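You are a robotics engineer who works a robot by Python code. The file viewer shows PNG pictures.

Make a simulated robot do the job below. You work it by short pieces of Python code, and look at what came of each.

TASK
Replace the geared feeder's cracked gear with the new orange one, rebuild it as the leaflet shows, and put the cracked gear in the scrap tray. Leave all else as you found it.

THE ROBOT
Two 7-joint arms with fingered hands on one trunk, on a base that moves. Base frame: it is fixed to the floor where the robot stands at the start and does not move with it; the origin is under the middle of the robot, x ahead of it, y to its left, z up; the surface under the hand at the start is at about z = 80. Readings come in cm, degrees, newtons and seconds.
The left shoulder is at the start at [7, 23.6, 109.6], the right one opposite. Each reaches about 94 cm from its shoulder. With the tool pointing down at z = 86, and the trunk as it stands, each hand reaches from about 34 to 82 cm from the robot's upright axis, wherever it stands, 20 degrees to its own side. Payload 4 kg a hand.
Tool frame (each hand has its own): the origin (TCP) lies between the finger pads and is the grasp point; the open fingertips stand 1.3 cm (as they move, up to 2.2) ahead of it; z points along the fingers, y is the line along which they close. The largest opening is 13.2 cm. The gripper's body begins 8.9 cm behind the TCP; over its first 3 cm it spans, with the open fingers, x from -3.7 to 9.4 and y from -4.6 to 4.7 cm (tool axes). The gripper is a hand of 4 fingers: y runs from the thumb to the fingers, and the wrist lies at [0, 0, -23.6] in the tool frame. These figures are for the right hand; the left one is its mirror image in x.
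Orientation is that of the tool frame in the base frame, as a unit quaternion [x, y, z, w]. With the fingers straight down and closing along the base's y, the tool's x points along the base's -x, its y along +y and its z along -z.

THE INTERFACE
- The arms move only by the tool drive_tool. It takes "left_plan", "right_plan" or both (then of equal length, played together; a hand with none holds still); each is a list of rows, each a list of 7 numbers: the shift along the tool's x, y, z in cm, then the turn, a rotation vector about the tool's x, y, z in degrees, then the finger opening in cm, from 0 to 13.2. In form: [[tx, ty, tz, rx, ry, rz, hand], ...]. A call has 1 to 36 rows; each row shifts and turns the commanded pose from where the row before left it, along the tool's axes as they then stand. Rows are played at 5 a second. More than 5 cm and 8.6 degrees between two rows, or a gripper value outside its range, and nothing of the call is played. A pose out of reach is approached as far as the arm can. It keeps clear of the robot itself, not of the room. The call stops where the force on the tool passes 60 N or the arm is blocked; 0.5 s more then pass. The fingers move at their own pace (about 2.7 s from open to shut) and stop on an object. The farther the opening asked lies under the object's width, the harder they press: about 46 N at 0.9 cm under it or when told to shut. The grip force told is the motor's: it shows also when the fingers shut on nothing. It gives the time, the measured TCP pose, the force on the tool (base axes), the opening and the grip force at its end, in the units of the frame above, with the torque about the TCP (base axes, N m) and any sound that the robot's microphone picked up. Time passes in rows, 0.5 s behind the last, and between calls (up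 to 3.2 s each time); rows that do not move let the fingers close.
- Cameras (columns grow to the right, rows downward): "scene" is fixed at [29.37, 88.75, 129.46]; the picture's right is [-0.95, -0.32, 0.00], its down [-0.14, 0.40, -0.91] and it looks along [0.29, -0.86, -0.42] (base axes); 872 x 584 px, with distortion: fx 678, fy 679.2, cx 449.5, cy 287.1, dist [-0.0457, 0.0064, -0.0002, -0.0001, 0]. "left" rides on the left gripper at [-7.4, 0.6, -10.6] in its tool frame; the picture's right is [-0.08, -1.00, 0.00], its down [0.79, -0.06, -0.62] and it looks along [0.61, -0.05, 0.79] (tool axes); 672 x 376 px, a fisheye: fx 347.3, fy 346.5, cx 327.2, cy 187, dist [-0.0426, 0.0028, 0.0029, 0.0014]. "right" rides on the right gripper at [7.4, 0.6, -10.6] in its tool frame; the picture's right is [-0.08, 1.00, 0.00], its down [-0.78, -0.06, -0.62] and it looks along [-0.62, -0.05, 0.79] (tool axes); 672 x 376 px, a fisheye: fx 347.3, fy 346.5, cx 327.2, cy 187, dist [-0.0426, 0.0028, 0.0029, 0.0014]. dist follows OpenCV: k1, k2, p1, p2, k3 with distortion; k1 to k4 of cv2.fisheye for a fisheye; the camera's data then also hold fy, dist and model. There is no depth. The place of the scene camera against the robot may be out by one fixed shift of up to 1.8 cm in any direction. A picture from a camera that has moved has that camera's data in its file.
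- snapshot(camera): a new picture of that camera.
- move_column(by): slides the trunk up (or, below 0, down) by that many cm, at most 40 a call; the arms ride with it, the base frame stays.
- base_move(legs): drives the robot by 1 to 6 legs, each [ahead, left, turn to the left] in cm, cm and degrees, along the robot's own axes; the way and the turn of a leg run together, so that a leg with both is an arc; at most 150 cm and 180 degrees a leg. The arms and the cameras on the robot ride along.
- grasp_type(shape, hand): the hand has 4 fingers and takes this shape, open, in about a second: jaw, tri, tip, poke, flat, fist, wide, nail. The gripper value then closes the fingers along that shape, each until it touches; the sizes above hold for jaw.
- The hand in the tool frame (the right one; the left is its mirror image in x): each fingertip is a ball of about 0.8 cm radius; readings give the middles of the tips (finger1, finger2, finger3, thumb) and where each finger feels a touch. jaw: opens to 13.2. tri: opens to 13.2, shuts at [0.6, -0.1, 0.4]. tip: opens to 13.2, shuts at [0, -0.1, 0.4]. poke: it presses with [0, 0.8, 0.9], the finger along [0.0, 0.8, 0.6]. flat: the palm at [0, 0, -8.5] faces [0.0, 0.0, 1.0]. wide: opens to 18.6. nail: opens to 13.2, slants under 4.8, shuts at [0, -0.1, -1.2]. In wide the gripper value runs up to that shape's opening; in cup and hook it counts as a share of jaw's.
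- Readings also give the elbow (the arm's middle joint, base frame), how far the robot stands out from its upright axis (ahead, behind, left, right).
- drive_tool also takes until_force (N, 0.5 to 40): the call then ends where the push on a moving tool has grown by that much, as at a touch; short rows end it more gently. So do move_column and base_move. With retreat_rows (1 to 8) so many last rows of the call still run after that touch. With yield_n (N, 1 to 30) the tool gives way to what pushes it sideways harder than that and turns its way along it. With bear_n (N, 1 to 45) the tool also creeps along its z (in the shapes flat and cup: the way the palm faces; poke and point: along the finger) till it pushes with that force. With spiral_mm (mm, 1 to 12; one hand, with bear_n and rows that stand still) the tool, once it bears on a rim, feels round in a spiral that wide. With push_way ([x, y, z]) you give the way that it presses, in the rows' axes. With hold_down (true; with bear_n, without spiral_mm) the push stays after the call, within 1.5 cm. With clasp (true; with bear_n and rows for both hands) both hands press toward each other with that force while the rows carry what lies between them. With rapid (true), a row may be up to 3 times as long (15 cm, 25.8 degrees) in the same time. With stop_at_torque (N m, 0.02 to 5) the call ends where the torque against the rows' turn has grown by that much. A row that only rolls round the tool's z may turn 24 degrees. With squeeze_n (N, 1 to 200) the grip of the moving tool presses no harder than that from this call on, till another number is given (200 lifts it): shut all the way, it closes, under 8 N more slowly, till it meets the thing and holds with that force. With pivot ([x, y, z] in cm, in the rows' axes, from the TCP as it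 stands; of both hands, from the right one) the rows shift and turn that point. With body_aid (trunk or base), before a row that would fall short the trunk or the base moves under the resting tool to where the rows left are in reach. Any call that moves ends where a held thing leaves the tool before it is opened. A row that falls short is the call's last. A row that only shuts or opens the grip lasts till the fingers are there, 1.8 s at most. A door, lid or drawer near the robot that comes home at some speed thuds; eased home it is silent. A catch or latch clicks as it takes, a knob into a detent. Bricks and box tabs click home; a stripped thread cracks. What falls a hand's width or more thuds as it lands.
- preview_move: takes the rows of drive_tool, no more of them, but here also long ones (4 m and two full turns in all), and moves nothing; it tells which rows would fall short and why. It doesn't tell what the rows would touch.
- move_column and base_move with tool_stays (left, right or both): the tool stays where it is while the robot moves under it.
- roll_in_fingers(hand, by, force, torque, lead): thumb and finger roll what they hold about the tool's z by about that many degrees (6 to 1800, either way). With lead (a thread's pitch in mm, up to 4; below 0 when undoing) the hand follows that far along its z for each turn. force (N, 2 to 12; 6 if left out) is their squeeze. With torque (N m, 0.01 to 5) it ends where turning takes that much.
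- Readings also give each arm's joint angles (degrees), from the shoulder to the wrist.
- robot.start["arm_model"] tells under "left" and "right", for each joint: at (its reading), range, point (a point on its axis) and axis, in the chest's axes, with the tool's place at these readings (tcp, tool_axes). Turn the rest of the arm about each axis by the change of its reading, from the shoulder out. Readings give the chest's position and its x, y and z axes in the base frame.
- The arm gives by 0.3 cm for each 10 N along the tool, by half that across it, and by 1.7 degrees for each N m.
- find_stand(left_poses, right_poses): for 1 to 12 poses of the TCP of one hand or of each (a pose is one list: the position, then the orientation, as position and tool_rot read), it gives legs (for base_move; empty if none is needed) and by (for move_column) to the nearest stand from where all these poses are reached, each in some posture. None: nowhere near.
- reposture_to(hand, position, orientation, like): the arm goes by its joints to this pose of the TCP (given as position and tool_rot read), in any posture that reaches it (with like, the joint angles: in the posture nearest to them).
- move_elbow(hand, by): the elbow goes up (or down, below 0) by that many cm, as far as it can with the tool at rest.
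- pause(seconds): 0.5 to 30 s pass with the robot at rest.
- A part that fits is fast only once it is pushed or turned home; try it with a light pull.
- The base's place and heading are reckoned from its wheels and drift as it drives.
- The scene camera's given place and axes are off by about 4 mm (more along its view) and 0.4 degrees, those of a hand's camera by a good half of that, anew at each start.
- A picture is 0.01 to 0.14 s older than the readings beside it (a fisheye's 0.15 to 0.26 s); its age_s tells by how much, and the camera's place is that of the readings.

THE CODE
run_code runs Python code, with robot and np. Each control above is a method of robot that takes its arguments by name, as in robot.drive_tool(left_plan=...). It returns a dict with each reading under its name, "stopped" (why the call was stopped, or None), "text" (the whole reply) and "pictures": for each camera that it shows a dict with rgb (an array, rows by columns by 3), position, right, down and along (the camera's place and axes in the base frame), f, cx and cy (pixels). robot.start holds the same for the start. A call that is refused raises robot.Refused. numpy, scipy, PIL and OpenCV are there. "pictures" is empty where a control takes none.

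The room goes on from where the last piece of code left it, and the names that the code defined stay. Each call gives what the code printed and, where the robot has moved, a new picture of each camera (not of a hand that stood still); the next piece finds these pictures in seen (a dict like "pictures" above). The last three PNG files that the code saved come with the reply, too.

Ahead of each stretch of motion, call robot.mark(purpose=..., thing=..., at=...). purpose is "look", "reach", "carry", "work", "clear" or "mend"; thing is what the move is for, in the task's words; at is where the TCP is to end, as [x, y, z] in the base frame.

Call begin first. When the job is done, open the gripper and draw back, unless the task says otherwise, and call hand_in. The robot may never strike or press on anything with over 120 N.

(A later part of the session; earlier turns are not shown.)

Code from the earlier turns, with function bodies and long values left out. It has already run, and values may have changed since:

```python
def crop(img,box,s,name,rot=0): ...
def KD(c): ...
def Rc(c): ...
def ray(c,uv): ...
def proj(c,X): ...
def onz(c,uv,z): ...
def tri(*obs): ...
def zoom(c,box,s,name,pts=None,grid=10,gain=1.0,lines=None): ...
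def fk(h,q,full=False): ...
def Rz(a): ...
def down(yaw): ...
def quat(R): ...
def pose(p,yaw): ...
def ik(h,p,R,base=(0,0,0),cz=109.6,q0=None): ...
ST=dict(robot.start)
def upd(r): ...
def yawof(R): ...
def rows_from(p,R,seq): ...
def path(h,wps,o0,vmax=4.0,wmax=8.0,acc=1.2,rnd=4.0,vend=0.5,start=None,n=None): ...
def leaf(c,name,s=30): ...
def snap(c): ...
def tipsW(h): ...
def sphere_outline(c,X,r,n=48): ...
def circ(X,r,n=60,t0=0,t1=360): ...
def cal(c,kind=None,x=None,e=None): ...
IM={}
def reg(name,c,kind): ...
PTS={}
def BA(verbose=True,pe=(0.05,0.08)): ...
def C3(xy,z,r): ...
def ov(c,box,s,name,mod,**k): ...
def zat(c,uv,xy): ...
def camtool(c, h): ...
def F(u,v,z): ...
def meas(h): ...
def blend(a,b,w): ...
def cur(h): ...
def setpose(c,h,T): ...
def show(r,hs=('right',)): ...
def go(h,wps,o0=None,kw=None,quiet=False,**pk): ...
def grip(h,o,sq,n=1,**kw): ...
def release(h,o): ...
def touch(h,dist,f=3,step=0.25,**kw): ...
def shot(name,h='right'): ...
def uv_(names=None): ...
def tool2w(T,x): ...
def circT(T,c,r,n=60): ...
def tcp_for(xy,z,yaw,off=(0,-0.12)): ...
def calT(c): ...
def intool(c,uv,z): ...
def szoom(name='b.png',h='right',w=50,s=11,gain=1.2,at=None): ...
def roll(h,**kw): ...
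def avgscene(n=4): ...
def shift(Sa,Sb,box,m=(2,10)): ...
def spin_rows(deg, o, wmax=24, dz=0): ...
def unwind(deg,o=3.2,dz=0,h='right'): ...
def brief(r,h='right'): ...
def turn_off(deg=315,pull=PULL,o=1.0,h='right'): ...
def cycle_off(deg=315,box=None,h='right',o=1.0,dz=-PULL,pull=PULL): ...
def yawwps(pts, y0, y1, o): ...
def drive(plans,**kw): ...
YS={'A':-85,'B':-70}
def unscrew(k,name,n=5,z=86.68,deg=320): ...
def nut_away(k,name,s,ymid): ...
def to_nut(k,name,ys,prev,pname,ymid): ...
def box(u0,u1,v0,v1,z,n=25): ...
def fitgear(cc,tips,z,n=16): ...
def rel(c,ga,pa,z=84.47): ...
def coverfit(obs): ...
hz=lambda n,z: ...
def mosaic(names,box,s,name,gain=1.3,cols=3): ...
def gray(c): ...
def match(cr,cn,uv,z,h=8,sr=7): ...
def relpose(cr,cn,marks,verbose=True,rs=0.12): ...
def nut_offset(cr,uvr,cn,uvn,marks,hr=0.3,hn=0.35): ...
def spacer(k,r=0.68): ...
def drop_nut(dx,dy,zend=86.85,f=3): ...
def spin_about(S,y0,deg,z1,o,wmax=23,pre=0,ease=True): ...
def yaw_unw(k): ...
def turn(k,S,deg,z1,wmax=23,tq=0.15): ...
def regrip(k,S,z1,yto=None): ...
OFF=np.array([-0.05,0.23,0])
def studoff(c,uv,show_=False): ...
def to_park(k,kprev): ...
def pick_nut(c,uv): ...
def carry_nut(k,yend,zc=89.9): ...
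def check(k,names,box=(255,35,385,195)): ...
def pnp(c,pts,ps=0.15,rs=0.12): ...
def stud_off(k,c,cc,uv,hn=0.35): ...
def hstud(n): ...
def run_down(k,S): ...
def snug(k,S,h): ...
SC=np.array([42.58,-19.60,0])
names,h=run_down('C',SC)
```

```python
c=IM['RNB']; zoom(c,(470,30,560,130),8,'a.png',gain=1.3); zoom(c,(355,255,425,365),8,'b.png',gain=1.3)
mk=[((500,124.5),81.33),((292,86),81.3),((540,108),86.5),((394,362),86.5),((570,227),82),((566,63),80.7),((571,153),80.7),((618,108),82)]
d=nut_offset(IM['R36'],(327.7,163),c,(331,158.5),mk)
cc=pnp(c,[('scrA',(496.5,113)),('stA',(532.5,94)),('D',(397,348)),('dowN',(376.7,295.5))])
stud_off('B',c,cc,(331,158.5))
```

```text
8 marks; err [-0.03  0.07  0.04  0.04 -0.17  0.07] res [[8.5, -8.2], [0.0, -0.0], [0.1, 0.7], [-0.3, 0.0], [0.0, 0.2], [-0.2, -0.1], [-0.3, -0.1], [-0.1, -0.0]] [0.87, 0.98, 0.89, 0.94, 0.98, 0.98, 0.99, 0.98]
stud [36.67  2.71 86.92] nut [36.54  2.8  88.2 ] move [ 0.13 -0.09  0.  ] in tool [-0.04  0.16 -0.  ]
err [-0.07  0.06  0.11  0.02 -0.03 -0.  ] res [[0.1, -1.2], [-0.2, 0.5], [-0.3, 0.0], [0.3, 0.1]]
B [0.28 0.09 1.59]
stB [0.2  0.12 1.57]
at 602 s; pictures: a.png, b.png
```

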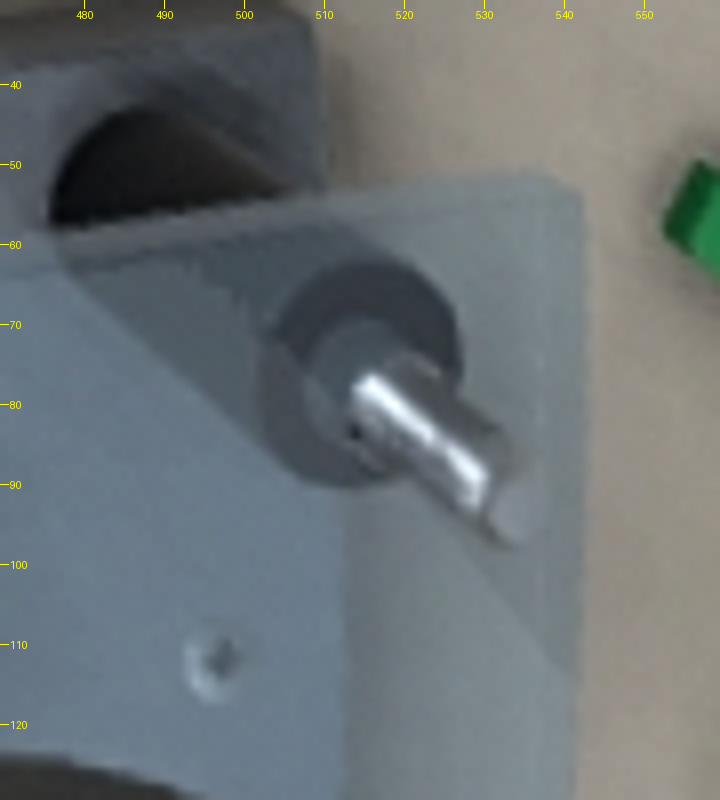

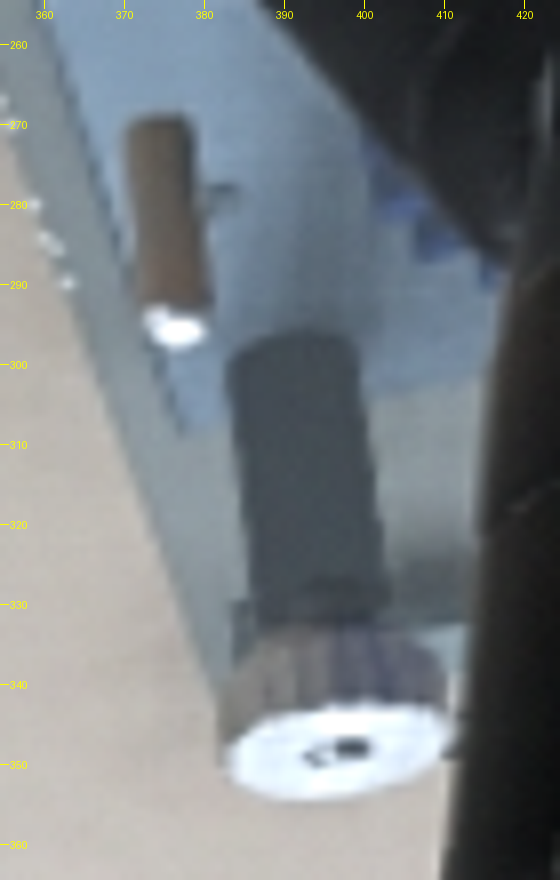

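```python
robot.mark(purpose='work',thing='thumb nut',at=[*PTS['B'][:2],86.7])
r=drop_nut(0.11,0.11)
shot('R69'); mosaic(['RNB','R69'],(250,40,410,220),4.5,'a.png')
print(cur('right')[0]+cur('right')[1]@OFF, meas('right')[0]+cur('right')[1]@OFF, ST['right joints allow a turn about the tool\'s z of'] if 'right joints allow a turn about the tool\'s z of' in ST else [k for k in ST if 'allow' in k])
```

```text
stopped in row 8 (right hand): the force on the tool changed by as much as was asked; the commanded pose now lies on the row's line, as far along as the tool got
t 604.9 None p [36.47, 3.08, 87.15] cmd [36.54  3.13 87.16] Fmean [0.08, -0.58, -1.46] F [0.5, -0.6, -1.6] T [-0.05, -0.04, -0.04] grip 11.1 touch [None, [-0.01, 1.51, 0.6], None, [0.0, -0.95, 0.45]] j7 -150.1 
F tool [-0.5  0.3  1.5]
[36.74  3.   87.16] [36.67  2.95 87.15] [330.0, -20.0]
at 605 s; pictures: scene, right, a.png
```

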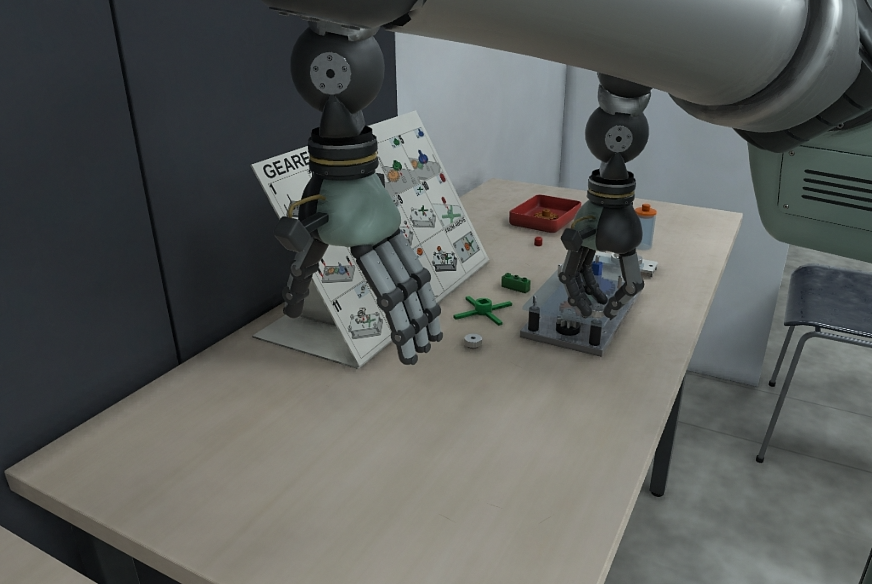

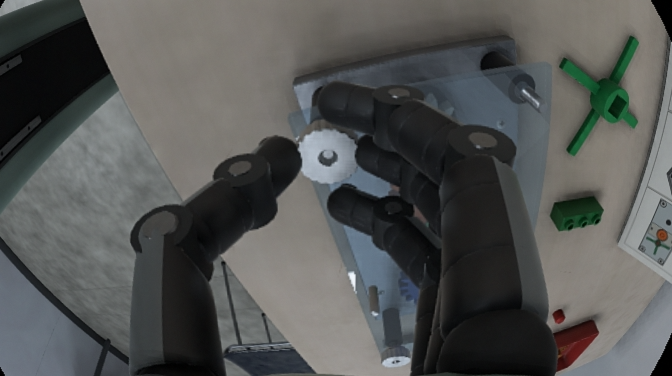

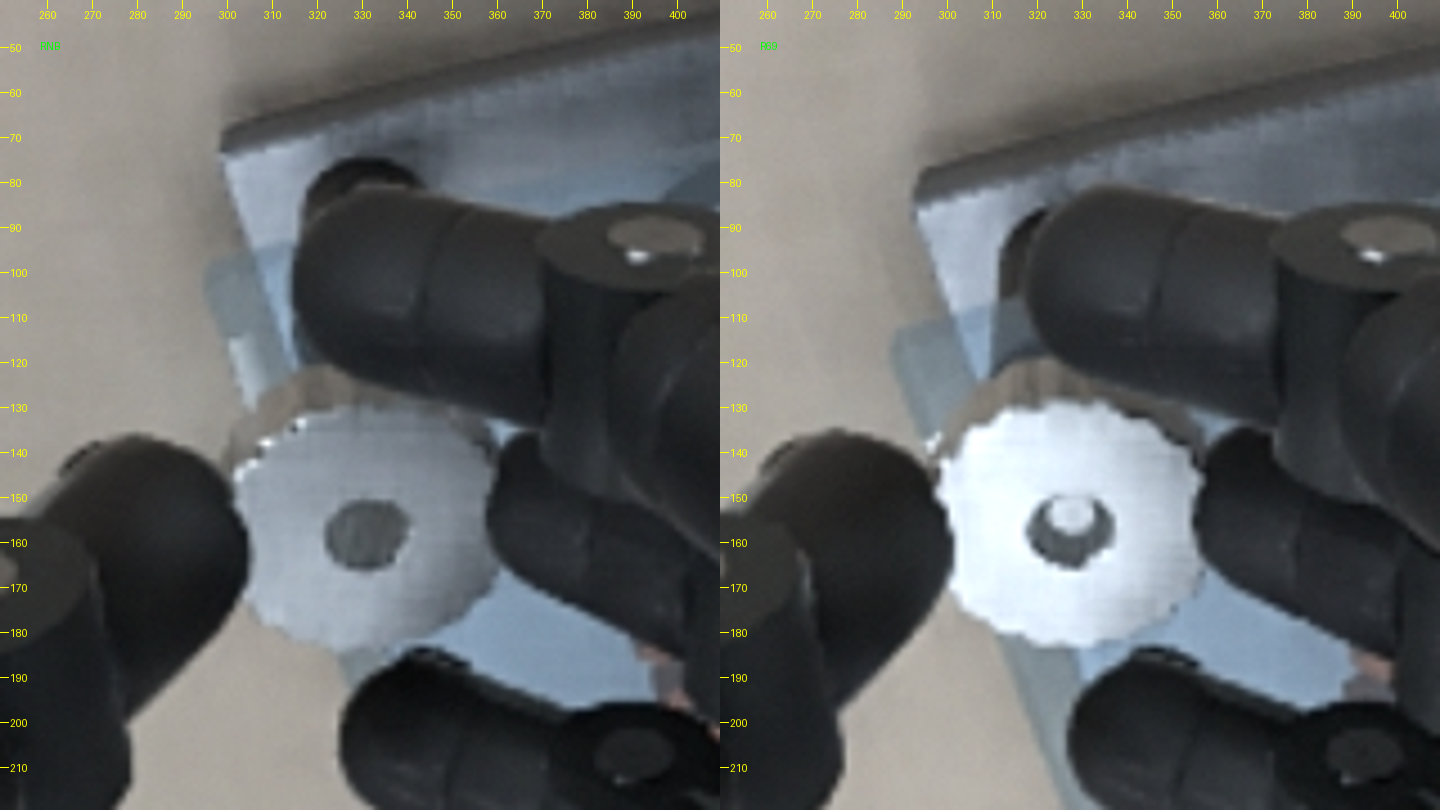

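```python
SB=np.array([36.69,2.94,0])
names,h=run_down('B',SB)
if h is not None and h>0.05:
    r=snug('B',SB,h); names.append('RsB4')
mosaic(names,(290,120,370,200),4,'a.png',cols=5)
```

```text
t 608.5 None p [36.51, 2.76, 87.21] cmd [36.47  2.88 87.07] Fmean None F [1.4, 0.2, -0.4] T [0.0, -0.06, 0.02] grip 9.5 touch [None, [-0.01, 1.72, 0.6], None, [0.0, -0.83, 0.4]] j7 162.1 
   turned 320 F tool [-0.3  1.4  0.4]
    (array([330.9, 157.7]), array([3.94, 1.35]), 'stud above nut top 0.093')
t 618.5 None p [36.3, 2.84, 86.96] cmd [36.43  2.9  86.95] Fmean None F [-1.0, -0.2, 0.9] T [-0.01, 0.0, 0.0] grip 14.6 touch [None, [-0.05, 1.7, 0.61], None, [0.13, -0.85, 0.27]] j7 162.1 
   turned 320 F tool [ 0.2 -1.  -0.9]
    (array([332.83, 157.47]), None)
   no stud reading
t 628.5 None p [36.4, 2.86, 86.84] cmd [36.45  2.9  86.83] Fmean None F [-0.2, -1.8, 3.8] T [0.02, -0.02, 0.01] grip 13.8 touch [None, [0.14, 1.76, 0.6], None, [0.09, -0.79, 0.3]] j7 161.2 
   turned 320 F tool [-1.6 -0.8 -3.8]
    (array([327.9, 155.9]), array([3.6 , 5.29]), 'stud above nut top 0.366')
t 638.3 None p [36.42, 2.97, 86.65] cmd [36.45  2.92 86.7 ] Fmean None F [0.4, -1.4, 2.1] T [0.06, -0.04, 0.0] grip 14.1 touch [None, [-0.05, 1.65, 0.73], None, [-0.07, -0.8, 0.38]] j7 161.4 
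   turned 320 F tool [-1.5 -0.1 -2.1]
    (array([332. , 159.1]), array([-0.11,  1.62]), 'stud above nut top 0.111')
last stroke 104.20000000000002
t 645.5 None p [36.34, 3.1, 86.79] cmd [36.44  2.94 86.71] Fmean None F [-1.9, 4.0, 1.4] T [0.03, -0.05, 0.04] grip 13.6 touch [None, [-0.19, 1.74, 0.8], None, [-0.11, -0.84, 0.32]] j7 161.0 
   turned 104 F tool [ 4.4 -0.4 -1.4]
    (array([331.34, 164.28]), None)
   no stud reading
at 646 s; pictures: scene, right, a.png
```

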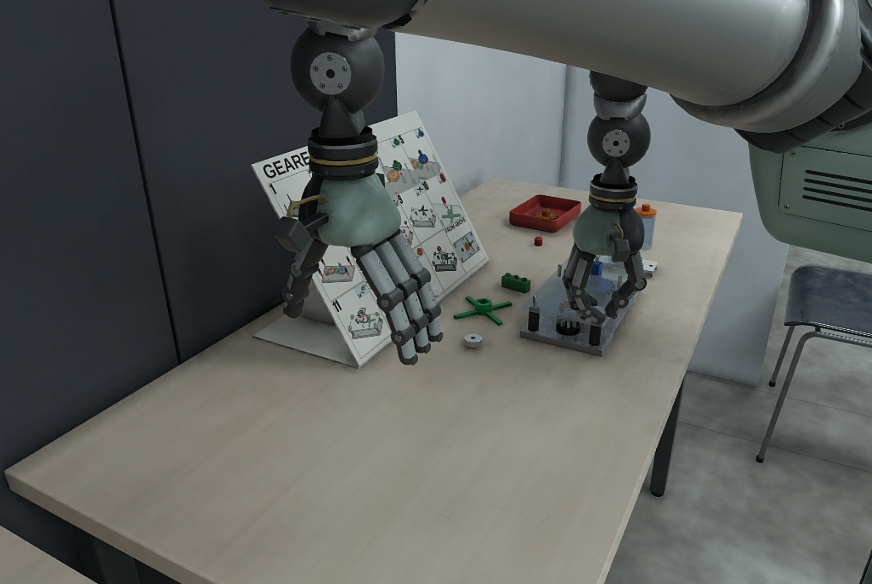

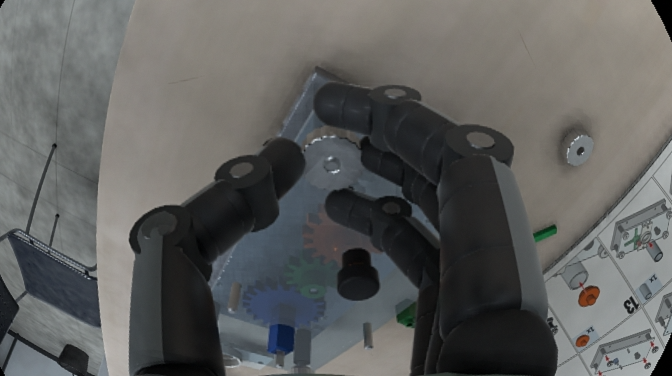

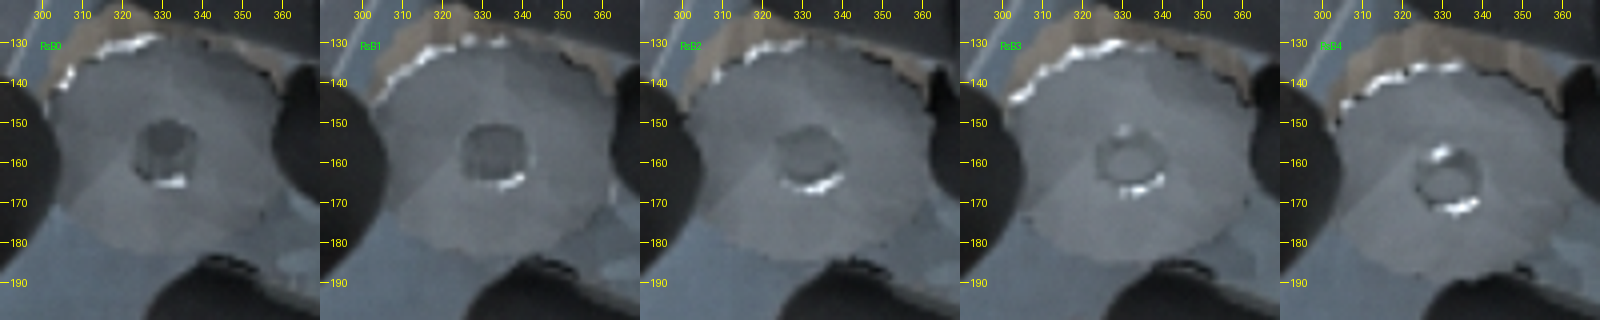

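```python
r=regrip('B',SB,86.72,yto=yaw_unw('B')+180)
if not r['stopped']:
    r=turn('B',SB,180,86.69,wmax=12,tq=0.1); shot('RsB5'); hstud('RsB5')
mosaic(['RsB3','RsB4','RsB5'],(290,120,370,200),6,'a.png',cols=3,gain=1.6)
```

```text
t 653.8 stopped in row 8 (right hand): the torque grew by the amount asked; the commanded pose is now the measured one p [36.73, 2.33, 86.62] cmd [36.8   2.67 86.68] Fmean None F [-2.7, -3.5, 1.6] T [0.04, 0.03, -0.03] grip 13.8 touch [None, [-0.28, 1.45, 0.59], [-1.71, 0.81, 0.33], [-0.16, -0.94, 0.38]] j7 47.6 
   turned 66 F tool [ 4.4 -0.6 -1.6]
    (array([322.82, 150.81]), None)
   no stud reading
at 654 s; pictures: scene, right, a.png
```

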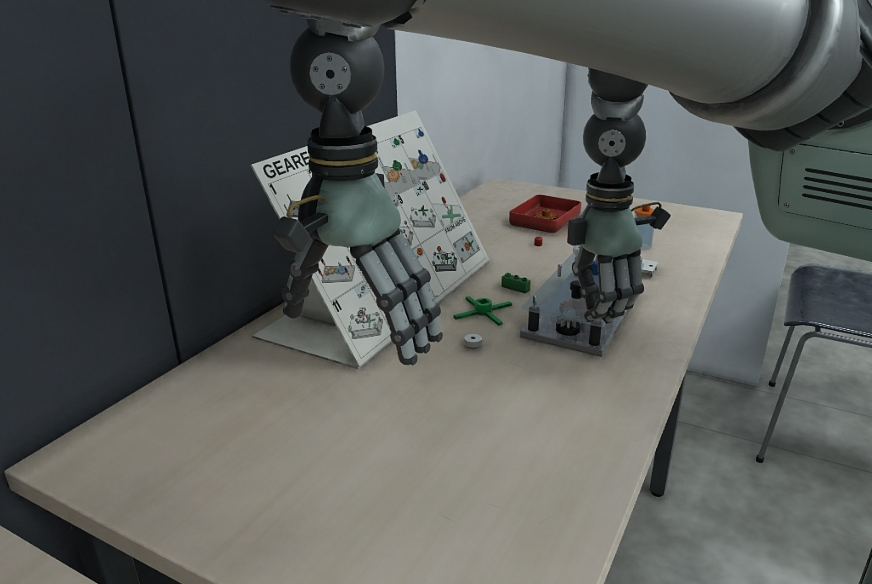

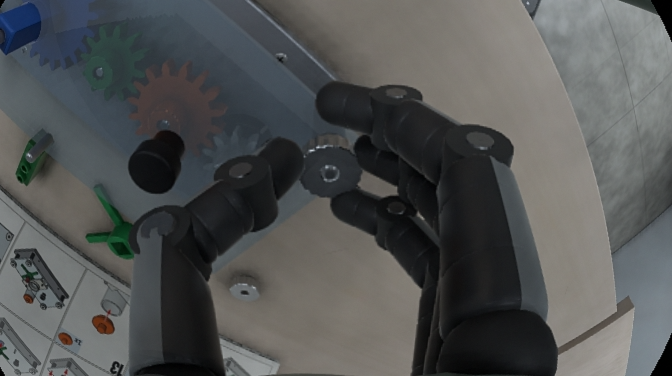

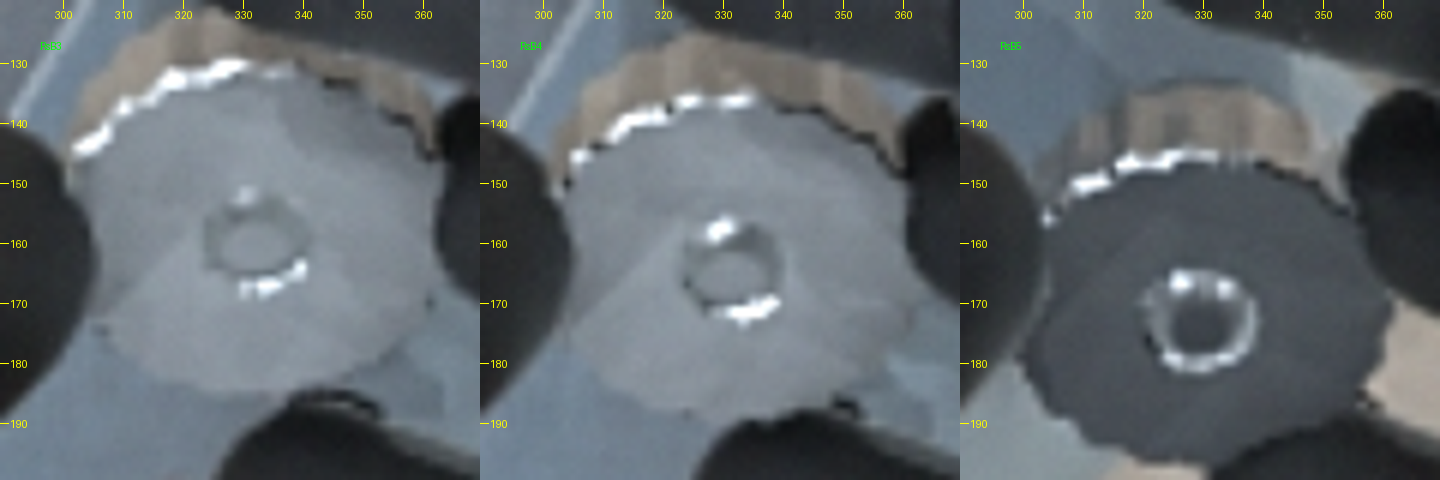

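```python
c=to_park('A','B'); mosaic(['RTB','RPA'],(250,90,410,220),5,'b.png',gain=1.6)
```

```text
11 every row is in reach
t 659.4 None p [53.43, 7.21, 83.23] cmd [53.62  7.27 83.21] Fmean [0.23, 0.28, -0.16] F [0.3, 0.0, 0.0] T [0.02, 0.02, 0.0] grip 0.1 touch None j7 -8.8
at 659 s; pictures: scene, right, a.png, b.png
```

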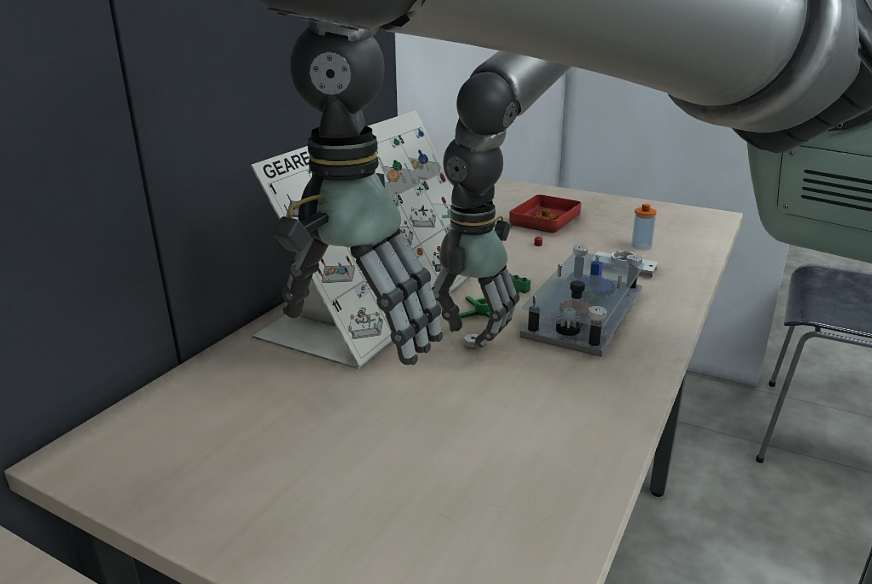

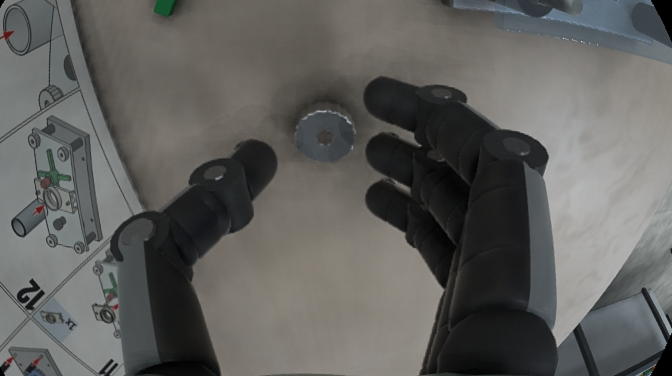

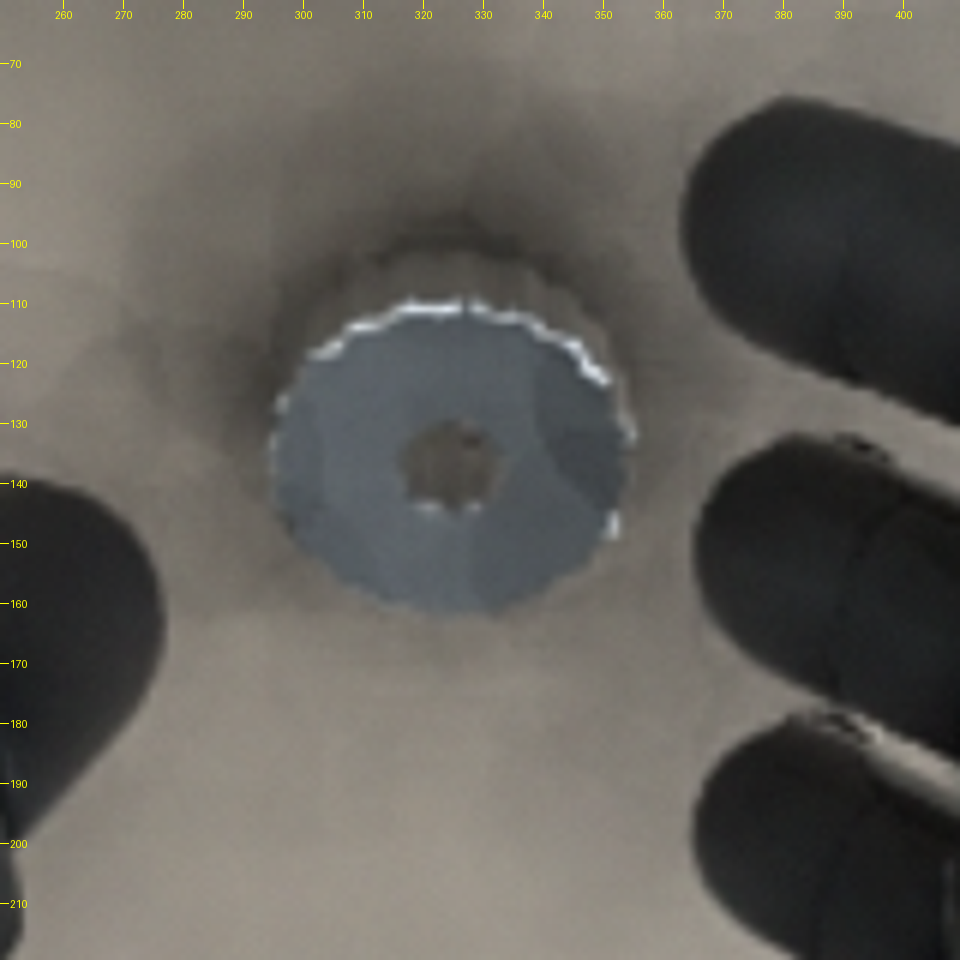

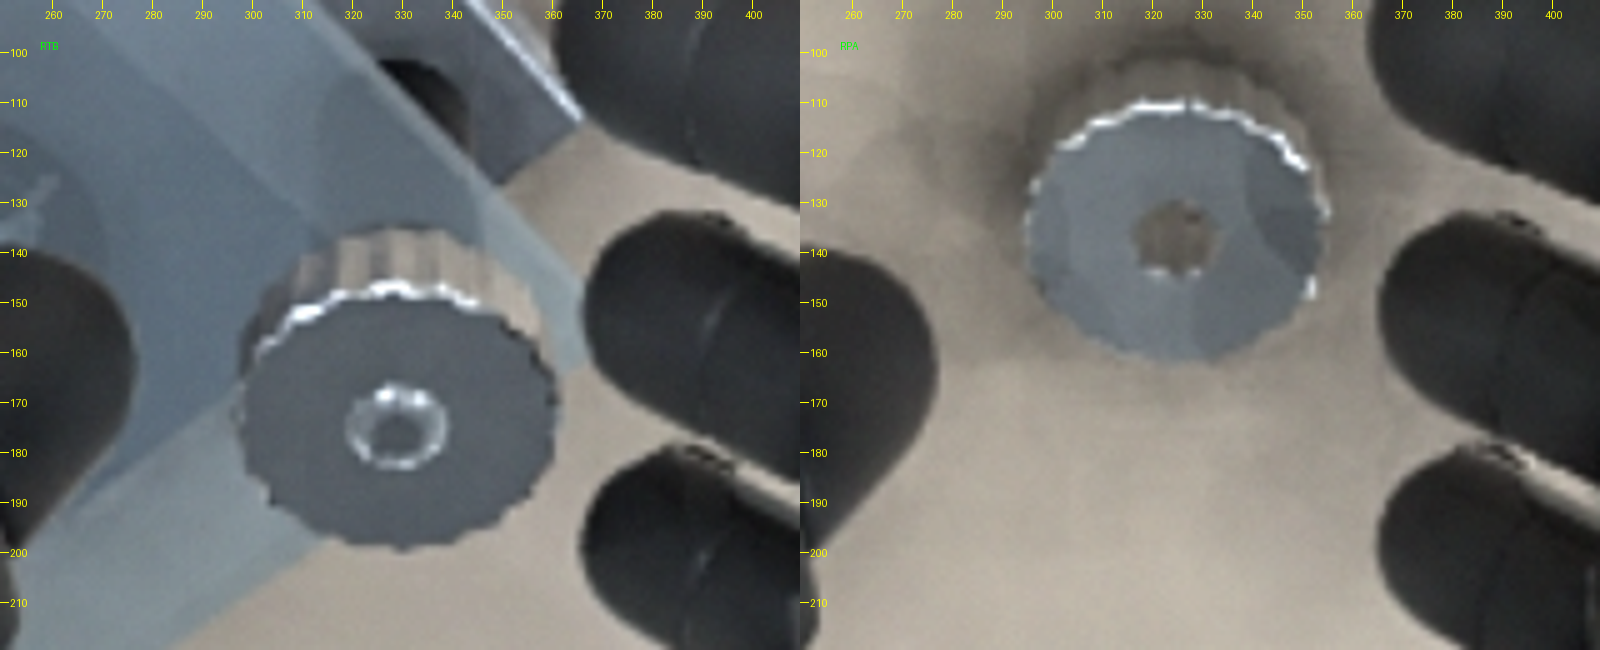

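```python
r=pick_nut(IM['RPA'],(324.5,137))
if ST['right_finger_force']>8:
    c=carry_nut('A',YS['A']+320)
    for n in ('R31','R32','R33','R34'): print(n,np.round(IM[n]['tool'][0],2),round(yawof(IM[n]['tool'][1]),1))
    check('A',['R32','RNA'],(240,20,410,195)); mosaic(['R32','RNA'],(0,0,672,376),1.7,'b.png',cols=1,gain=1.2); szoom('c.png',w=40,s=12,at=PTS['A'])
```

```text
nut in tool [-0.03  0.09  1.89]
t 660.4 None p [53.76, 7.08, 81.52] cmd [53.75  7.2  81.62] Fmean None F [0.4, 1.1, 1.2] T [0.0, 0.01, -0.02] grip 0.1 touch None j7 -10.7 
t 661.8 None p [53.74, 7.0, 81.67] cmd [53.75  7.2  81.62] Fmean [0.03, -0.03, 0.56] F [0.8, 0.3, 1.0] T [-0.02, 0.02, -0.01] grip 14.2 touch [None, [-0.05, 1.63, 0.6], None, [-0.08, -0.95, 0.37]] j7 -10.7 
13 every row is in reach
t 665.4 None p [45.49, 1.6, 88.59] cmd [45.54  1.74 88.55] Fmean [-0.16, 0.23, -0.55] F [0.1, 0.6, -0.6] T [0.02, 0.03, -0.02] grip 14.0 touch [None, [-0.05, 1.51, 0.7], None, [0.14, -1.0, 0.3]] j7 -146.3 
[122.0, -6.4, -133.4, 110.1, -37.0, 16.2, -146.3]
R31 [45.65  1.63 87.28] -129.5
R32 [45.71  1.63 87.33] -129.5
R33 [45.63  1.64 89.81] -129.6
R34 [53.65  7.28 81.65] 81.3
at 665 s; pictures: scene, right, a.png, b.png, c.png
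```

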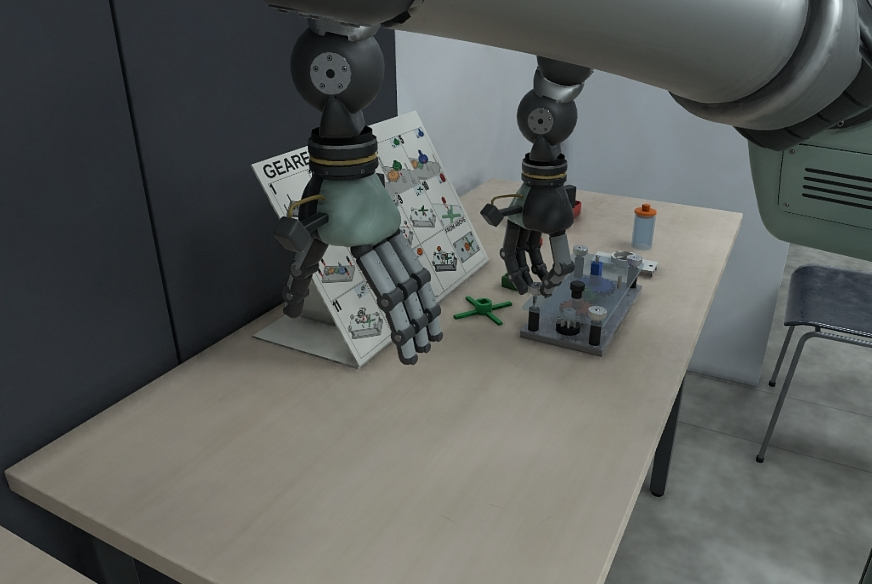

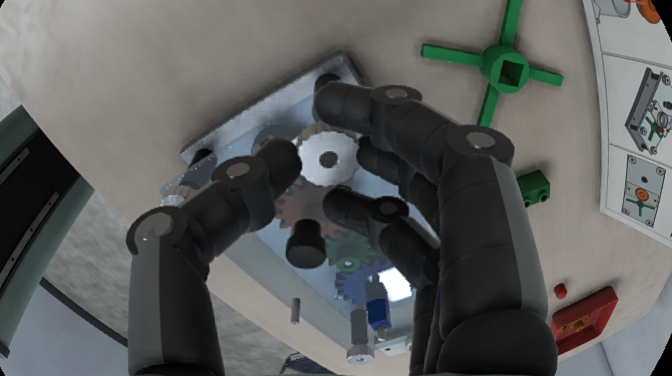

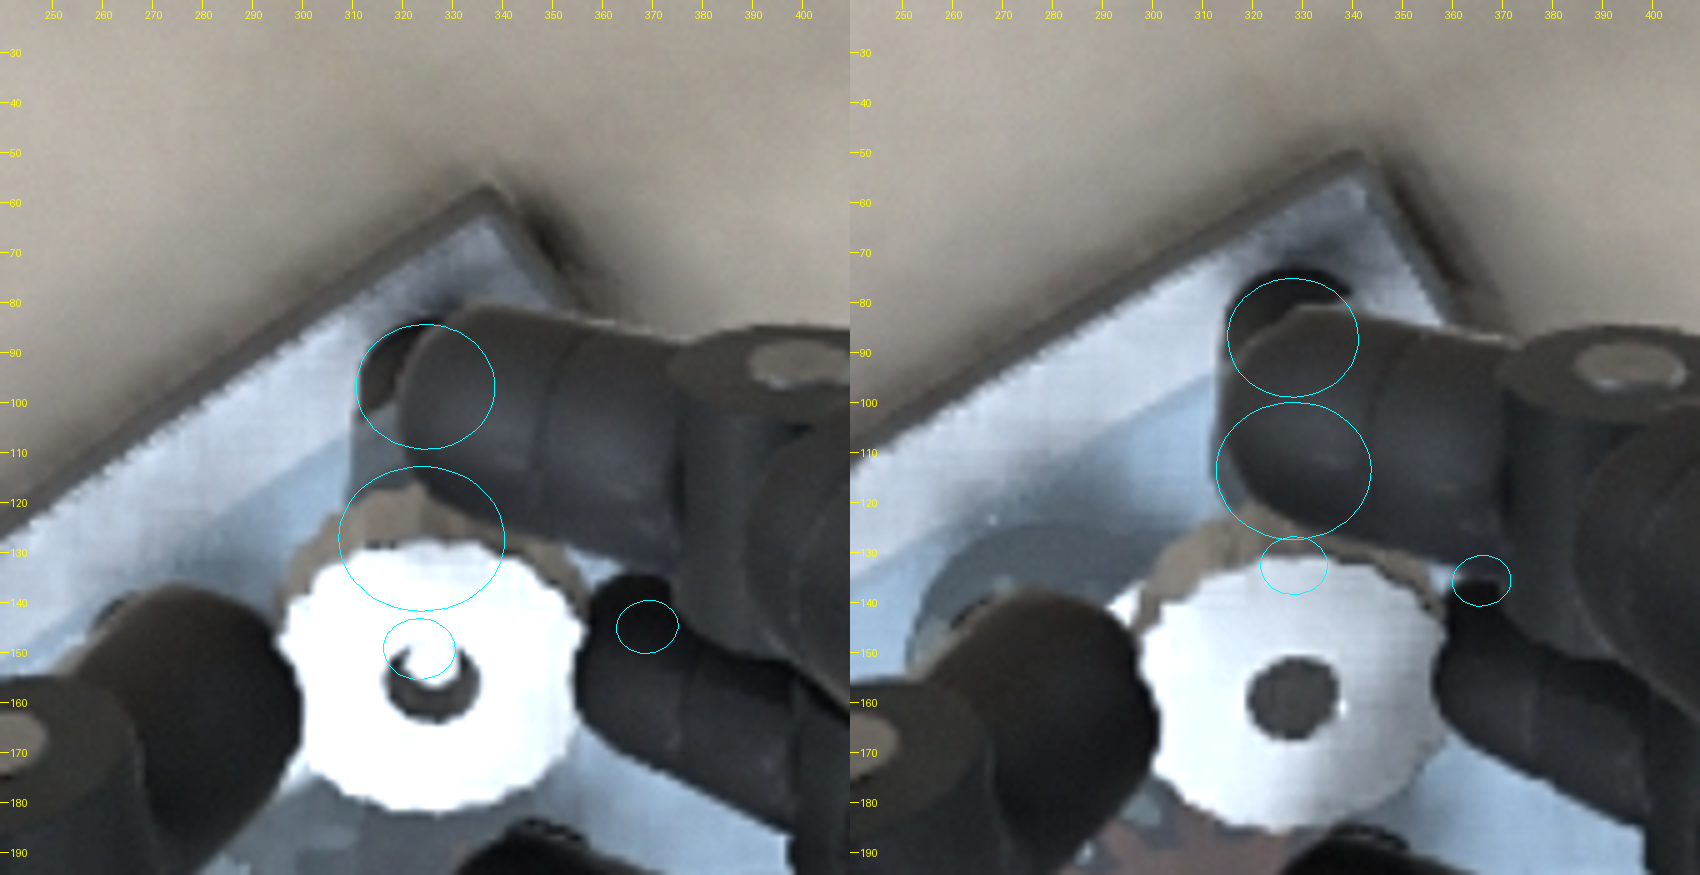

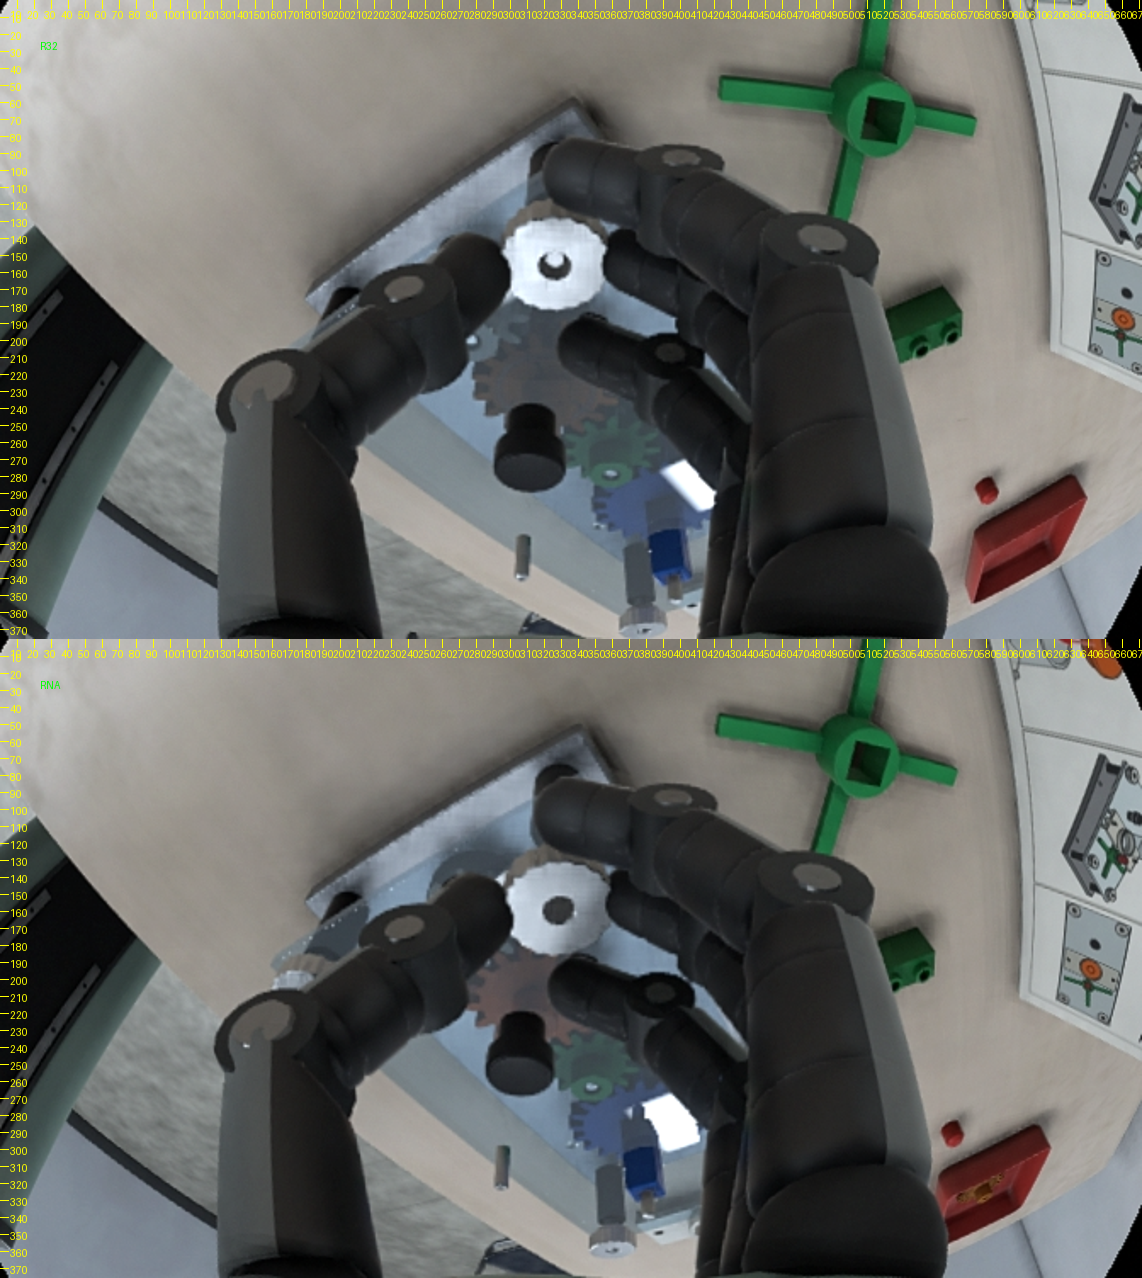

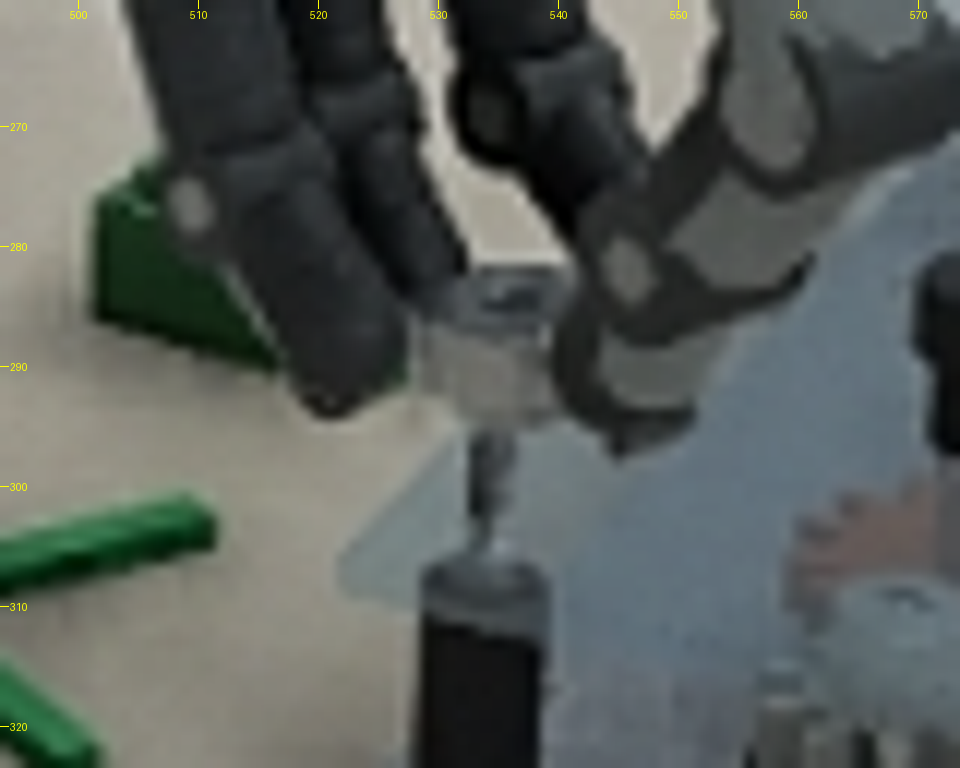

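```python
c=IM['RNA']
mk=[((337.5,60),80.6),((181.5,174.5),80.8),((426,51),80.7),((571,73),80.7),((520,72),81.8),((360,279),84.45),((397,349),88.2),((581,288),81.2),((552,197),82)]
d=nut_offset(IM['R32'],(325.8,151.8),c,(328.3,159.3),mk,hr=0.79)
cc=pnp(c,[('gax',(348.3,264.3)),('knob',(306,256)),('dowN',(295,322)),('D',(360,359.5)),('axtop',(382,337))])
stud_off('A',c,cc,(328.3,159.3)); print(ST['right joints allow a turn about the tool\'s z of'])
```

```text
9 marks; err [0.04 0.06 0.12 0.11 0.03 0.43] res [[-0.7, 0.4], [0.1, -0.4], [0.5, -0.1], [-0.0, -0.2], [0.2, 0.0], [0.1, 0.8], [-6.3, -2.5], [-0.1, -0.2], [0.2, 0.2]] [0.95, 0.89, 0.98, 0.98, 0.95, 0.95, 0.74, 0.99, 0.99]
stud [45.77  1.48 86.54] nut [45.62  1.36 88.17] move [0.15 0.13 0.  ] in tool [ 0.19  0.05 -0.  ]
err [-0.07 -0.03 -0.05 -0.01  0.01  0.01] res [[0.1, 0.1], [-0.1, -0.8], [0.2, 0.3], [0.3, -0.5], [-0.4, 2.1]]
A [0.15 0.09 1.72]
stA [0.   0.12 1.71]
[330.0, -30.0]
at 665 s; pictures: none, as the robot has not moved
```

```python
robot.mark(purpose='work',thing='thumb nut',at=[*PTS['A'][:2],86.7])
r=drop_nut(0.12,0.06)
shot('R70'); mosaic(['RNA','R70'],(250,40,410,220),4.5,'a.png')
print(cur('right')[0]+cur('right')[1]@OFF, meas('right')[0]+cur('right')[1]@OFF, ST['right joints allow a turn about the tool\'s z of'])
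```

```text
stopped in row 9 (right hand): the force on the tool changed by as much as was asked; the commanded pose now lies on the row's line, as far along as the tool got
t 668.3 None p [45.66, 1.63, 87.1] cmd [45.66  1.77 87.1 ] Fmean [2.54, 0.1, -0.18] F [2.2, -0.3, 0.8] T [-0.11, -0.06, 0.02] grip 13.8 touch [None, [-0.02, 1.44, 0.66], None, [0.08, -1.0, 0.28]] j7 -147.5 
F tool [1.5 2.  0.2]
[45.82  1.6  87.1 ] [45.82  1.46 87.1 ] [330.0, -30.0]
at 668 s; pictures: scene, right, a.png
```

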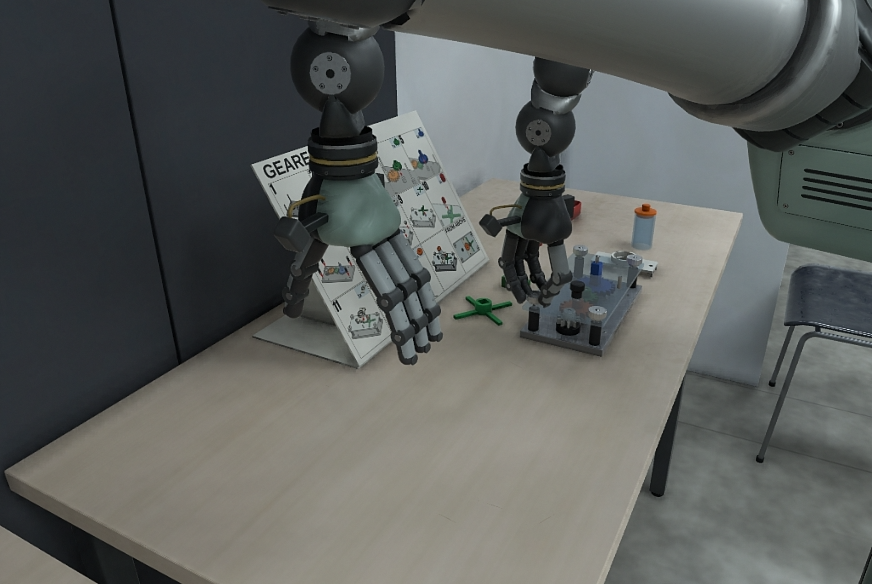

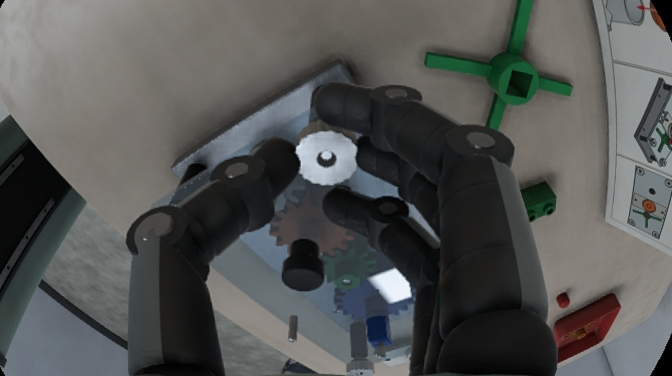

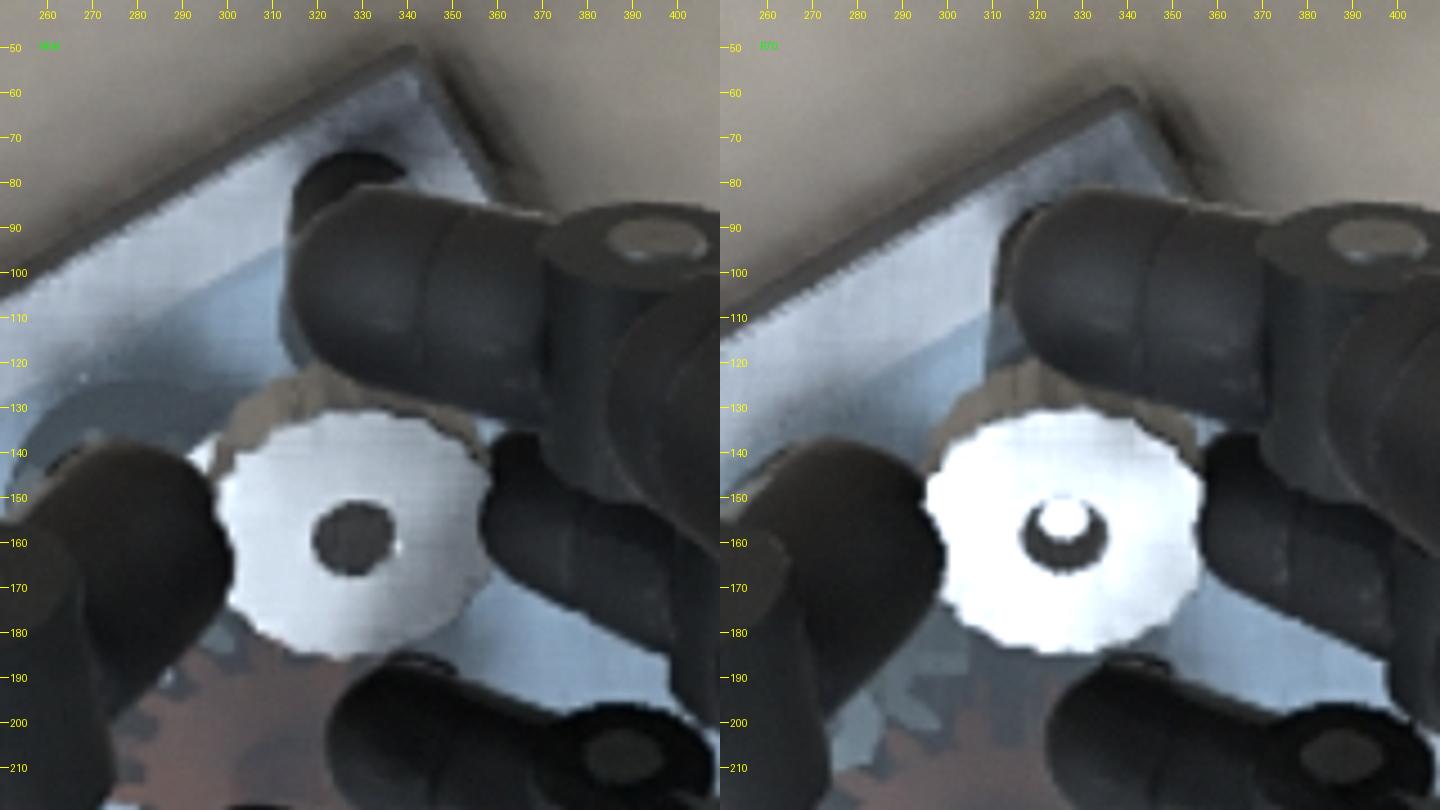

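```python
SA=np.array([45.80,1.50,0])
names,h=run_down('A',SA)
if len(names)==4:
    r=regrip('A',SA,86.73,yto=yaw_unw('A')+260); shot('RsA4a'); hstud('RsA4a')
    if not r['stopped']:
        r=turn('A',SA,260,86.69,wmax=13,tq=0.095); shot('RsA4'); hstud('RsA4'); names+=['RsA4a','RsA4']
mosaic(names,(290,120,370,200),3.5,'a.png',cols=6)
```

```text
t 671.7 None p [45.72, 1.56, 86.96] cmd [45.59  1.53 86.98] Fmean None F [2.2, 2.3, 1.6] T [-0.03, -0.07, 0.03] grip 14.1 touch [None, [-0.02, 1.53, 0.62], None, [0.1, -1.06, 0.3]] j7 160.4 
   turned 320 F tool [ 2.1  2.4 -1.6]
    (array([327.95, 158.95]), None)
   no stud reading
t 681.7 None p [45.6, 1.47, 86.95] cmd [45.57  1.52 86.91] Fmean None F [-0.6, -2.7, 2.5] T [0.01, -0.06, 0.0] grip 13.8 touch [None, [0.02, 1.61, 0.72], None, [0.13, -0.86, 0.26]] j7 159.8 
   turned 320 F tool [-2.6 -0.8 -2.5]
    (array([331.2, 156.5]), array([ 0.07, -1.45]), 'stud above nut top -0.100')
t 691.4 None p [45.44, 1.46, 86.82] cmd [45.55  1.52 86.81] Fmean None F [-0.8, -1.2, 1.3] T [-0.01, -0.05, 0.02] grip 13.4 touch [None, [-0.05, 1.72, 0.65], None, [-0.1, -0.78, 0.26]] j7 160.4 
   turned 320 F tool [-1.1 -0.9 -1.3]
    (array([331.1, 158.5]), array([0.14, 0.55]), 'stud above nut top 0.037')
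t 701.2 stopped in row 15 (right hand): the torque grew by the amount asked; the commanded pose is now the measured one p [45.27, 1.89, 86.63] cmd [45.53  1.51 86.7 ] Fmean None F [-2.1, 1.0, 4.0] T [0.09, -0.14, -0.01] grip 13.8 touch [None, [-0.16, 1.59, 0.6], [-1.64, 0.68, 0.16], [-0.16, -0.84, 0.29]] j7 137.6 
   turned 297 F tool [ 1.9 -1.4 -4. ]
    (array([331.64, 171.48]), None)
   no stud reading
    (array([336.4, 157.3]), array([0.25, 1.1 ]), 'stud above nut top 0.076')
!! pose off [-0.54  0.3  -0.08]
t 713.1 stopped in row 21 (right hand): the torque grew by the amount asked; the commanded pose is now the measured one p [45.05, 1.7, 86.61] cmd [45.05  1.7  86.61] Fmean None F [-1.6, -1.2, 2.9] T [0.04, -0.07, -0.05] grip 14.2 touch [None, [-0.21, 1.72, 0.7], [-1.75, 0.64, 0.3], [-0.2, -0.74, 0.31]] j7 128.1 
   turned 250 F tool [ 0.1 -2.  -2.9]
    (array([333.91, 172.56]), None)
   no stud reading
at 713 s; pictures: scene, right, a.png
```

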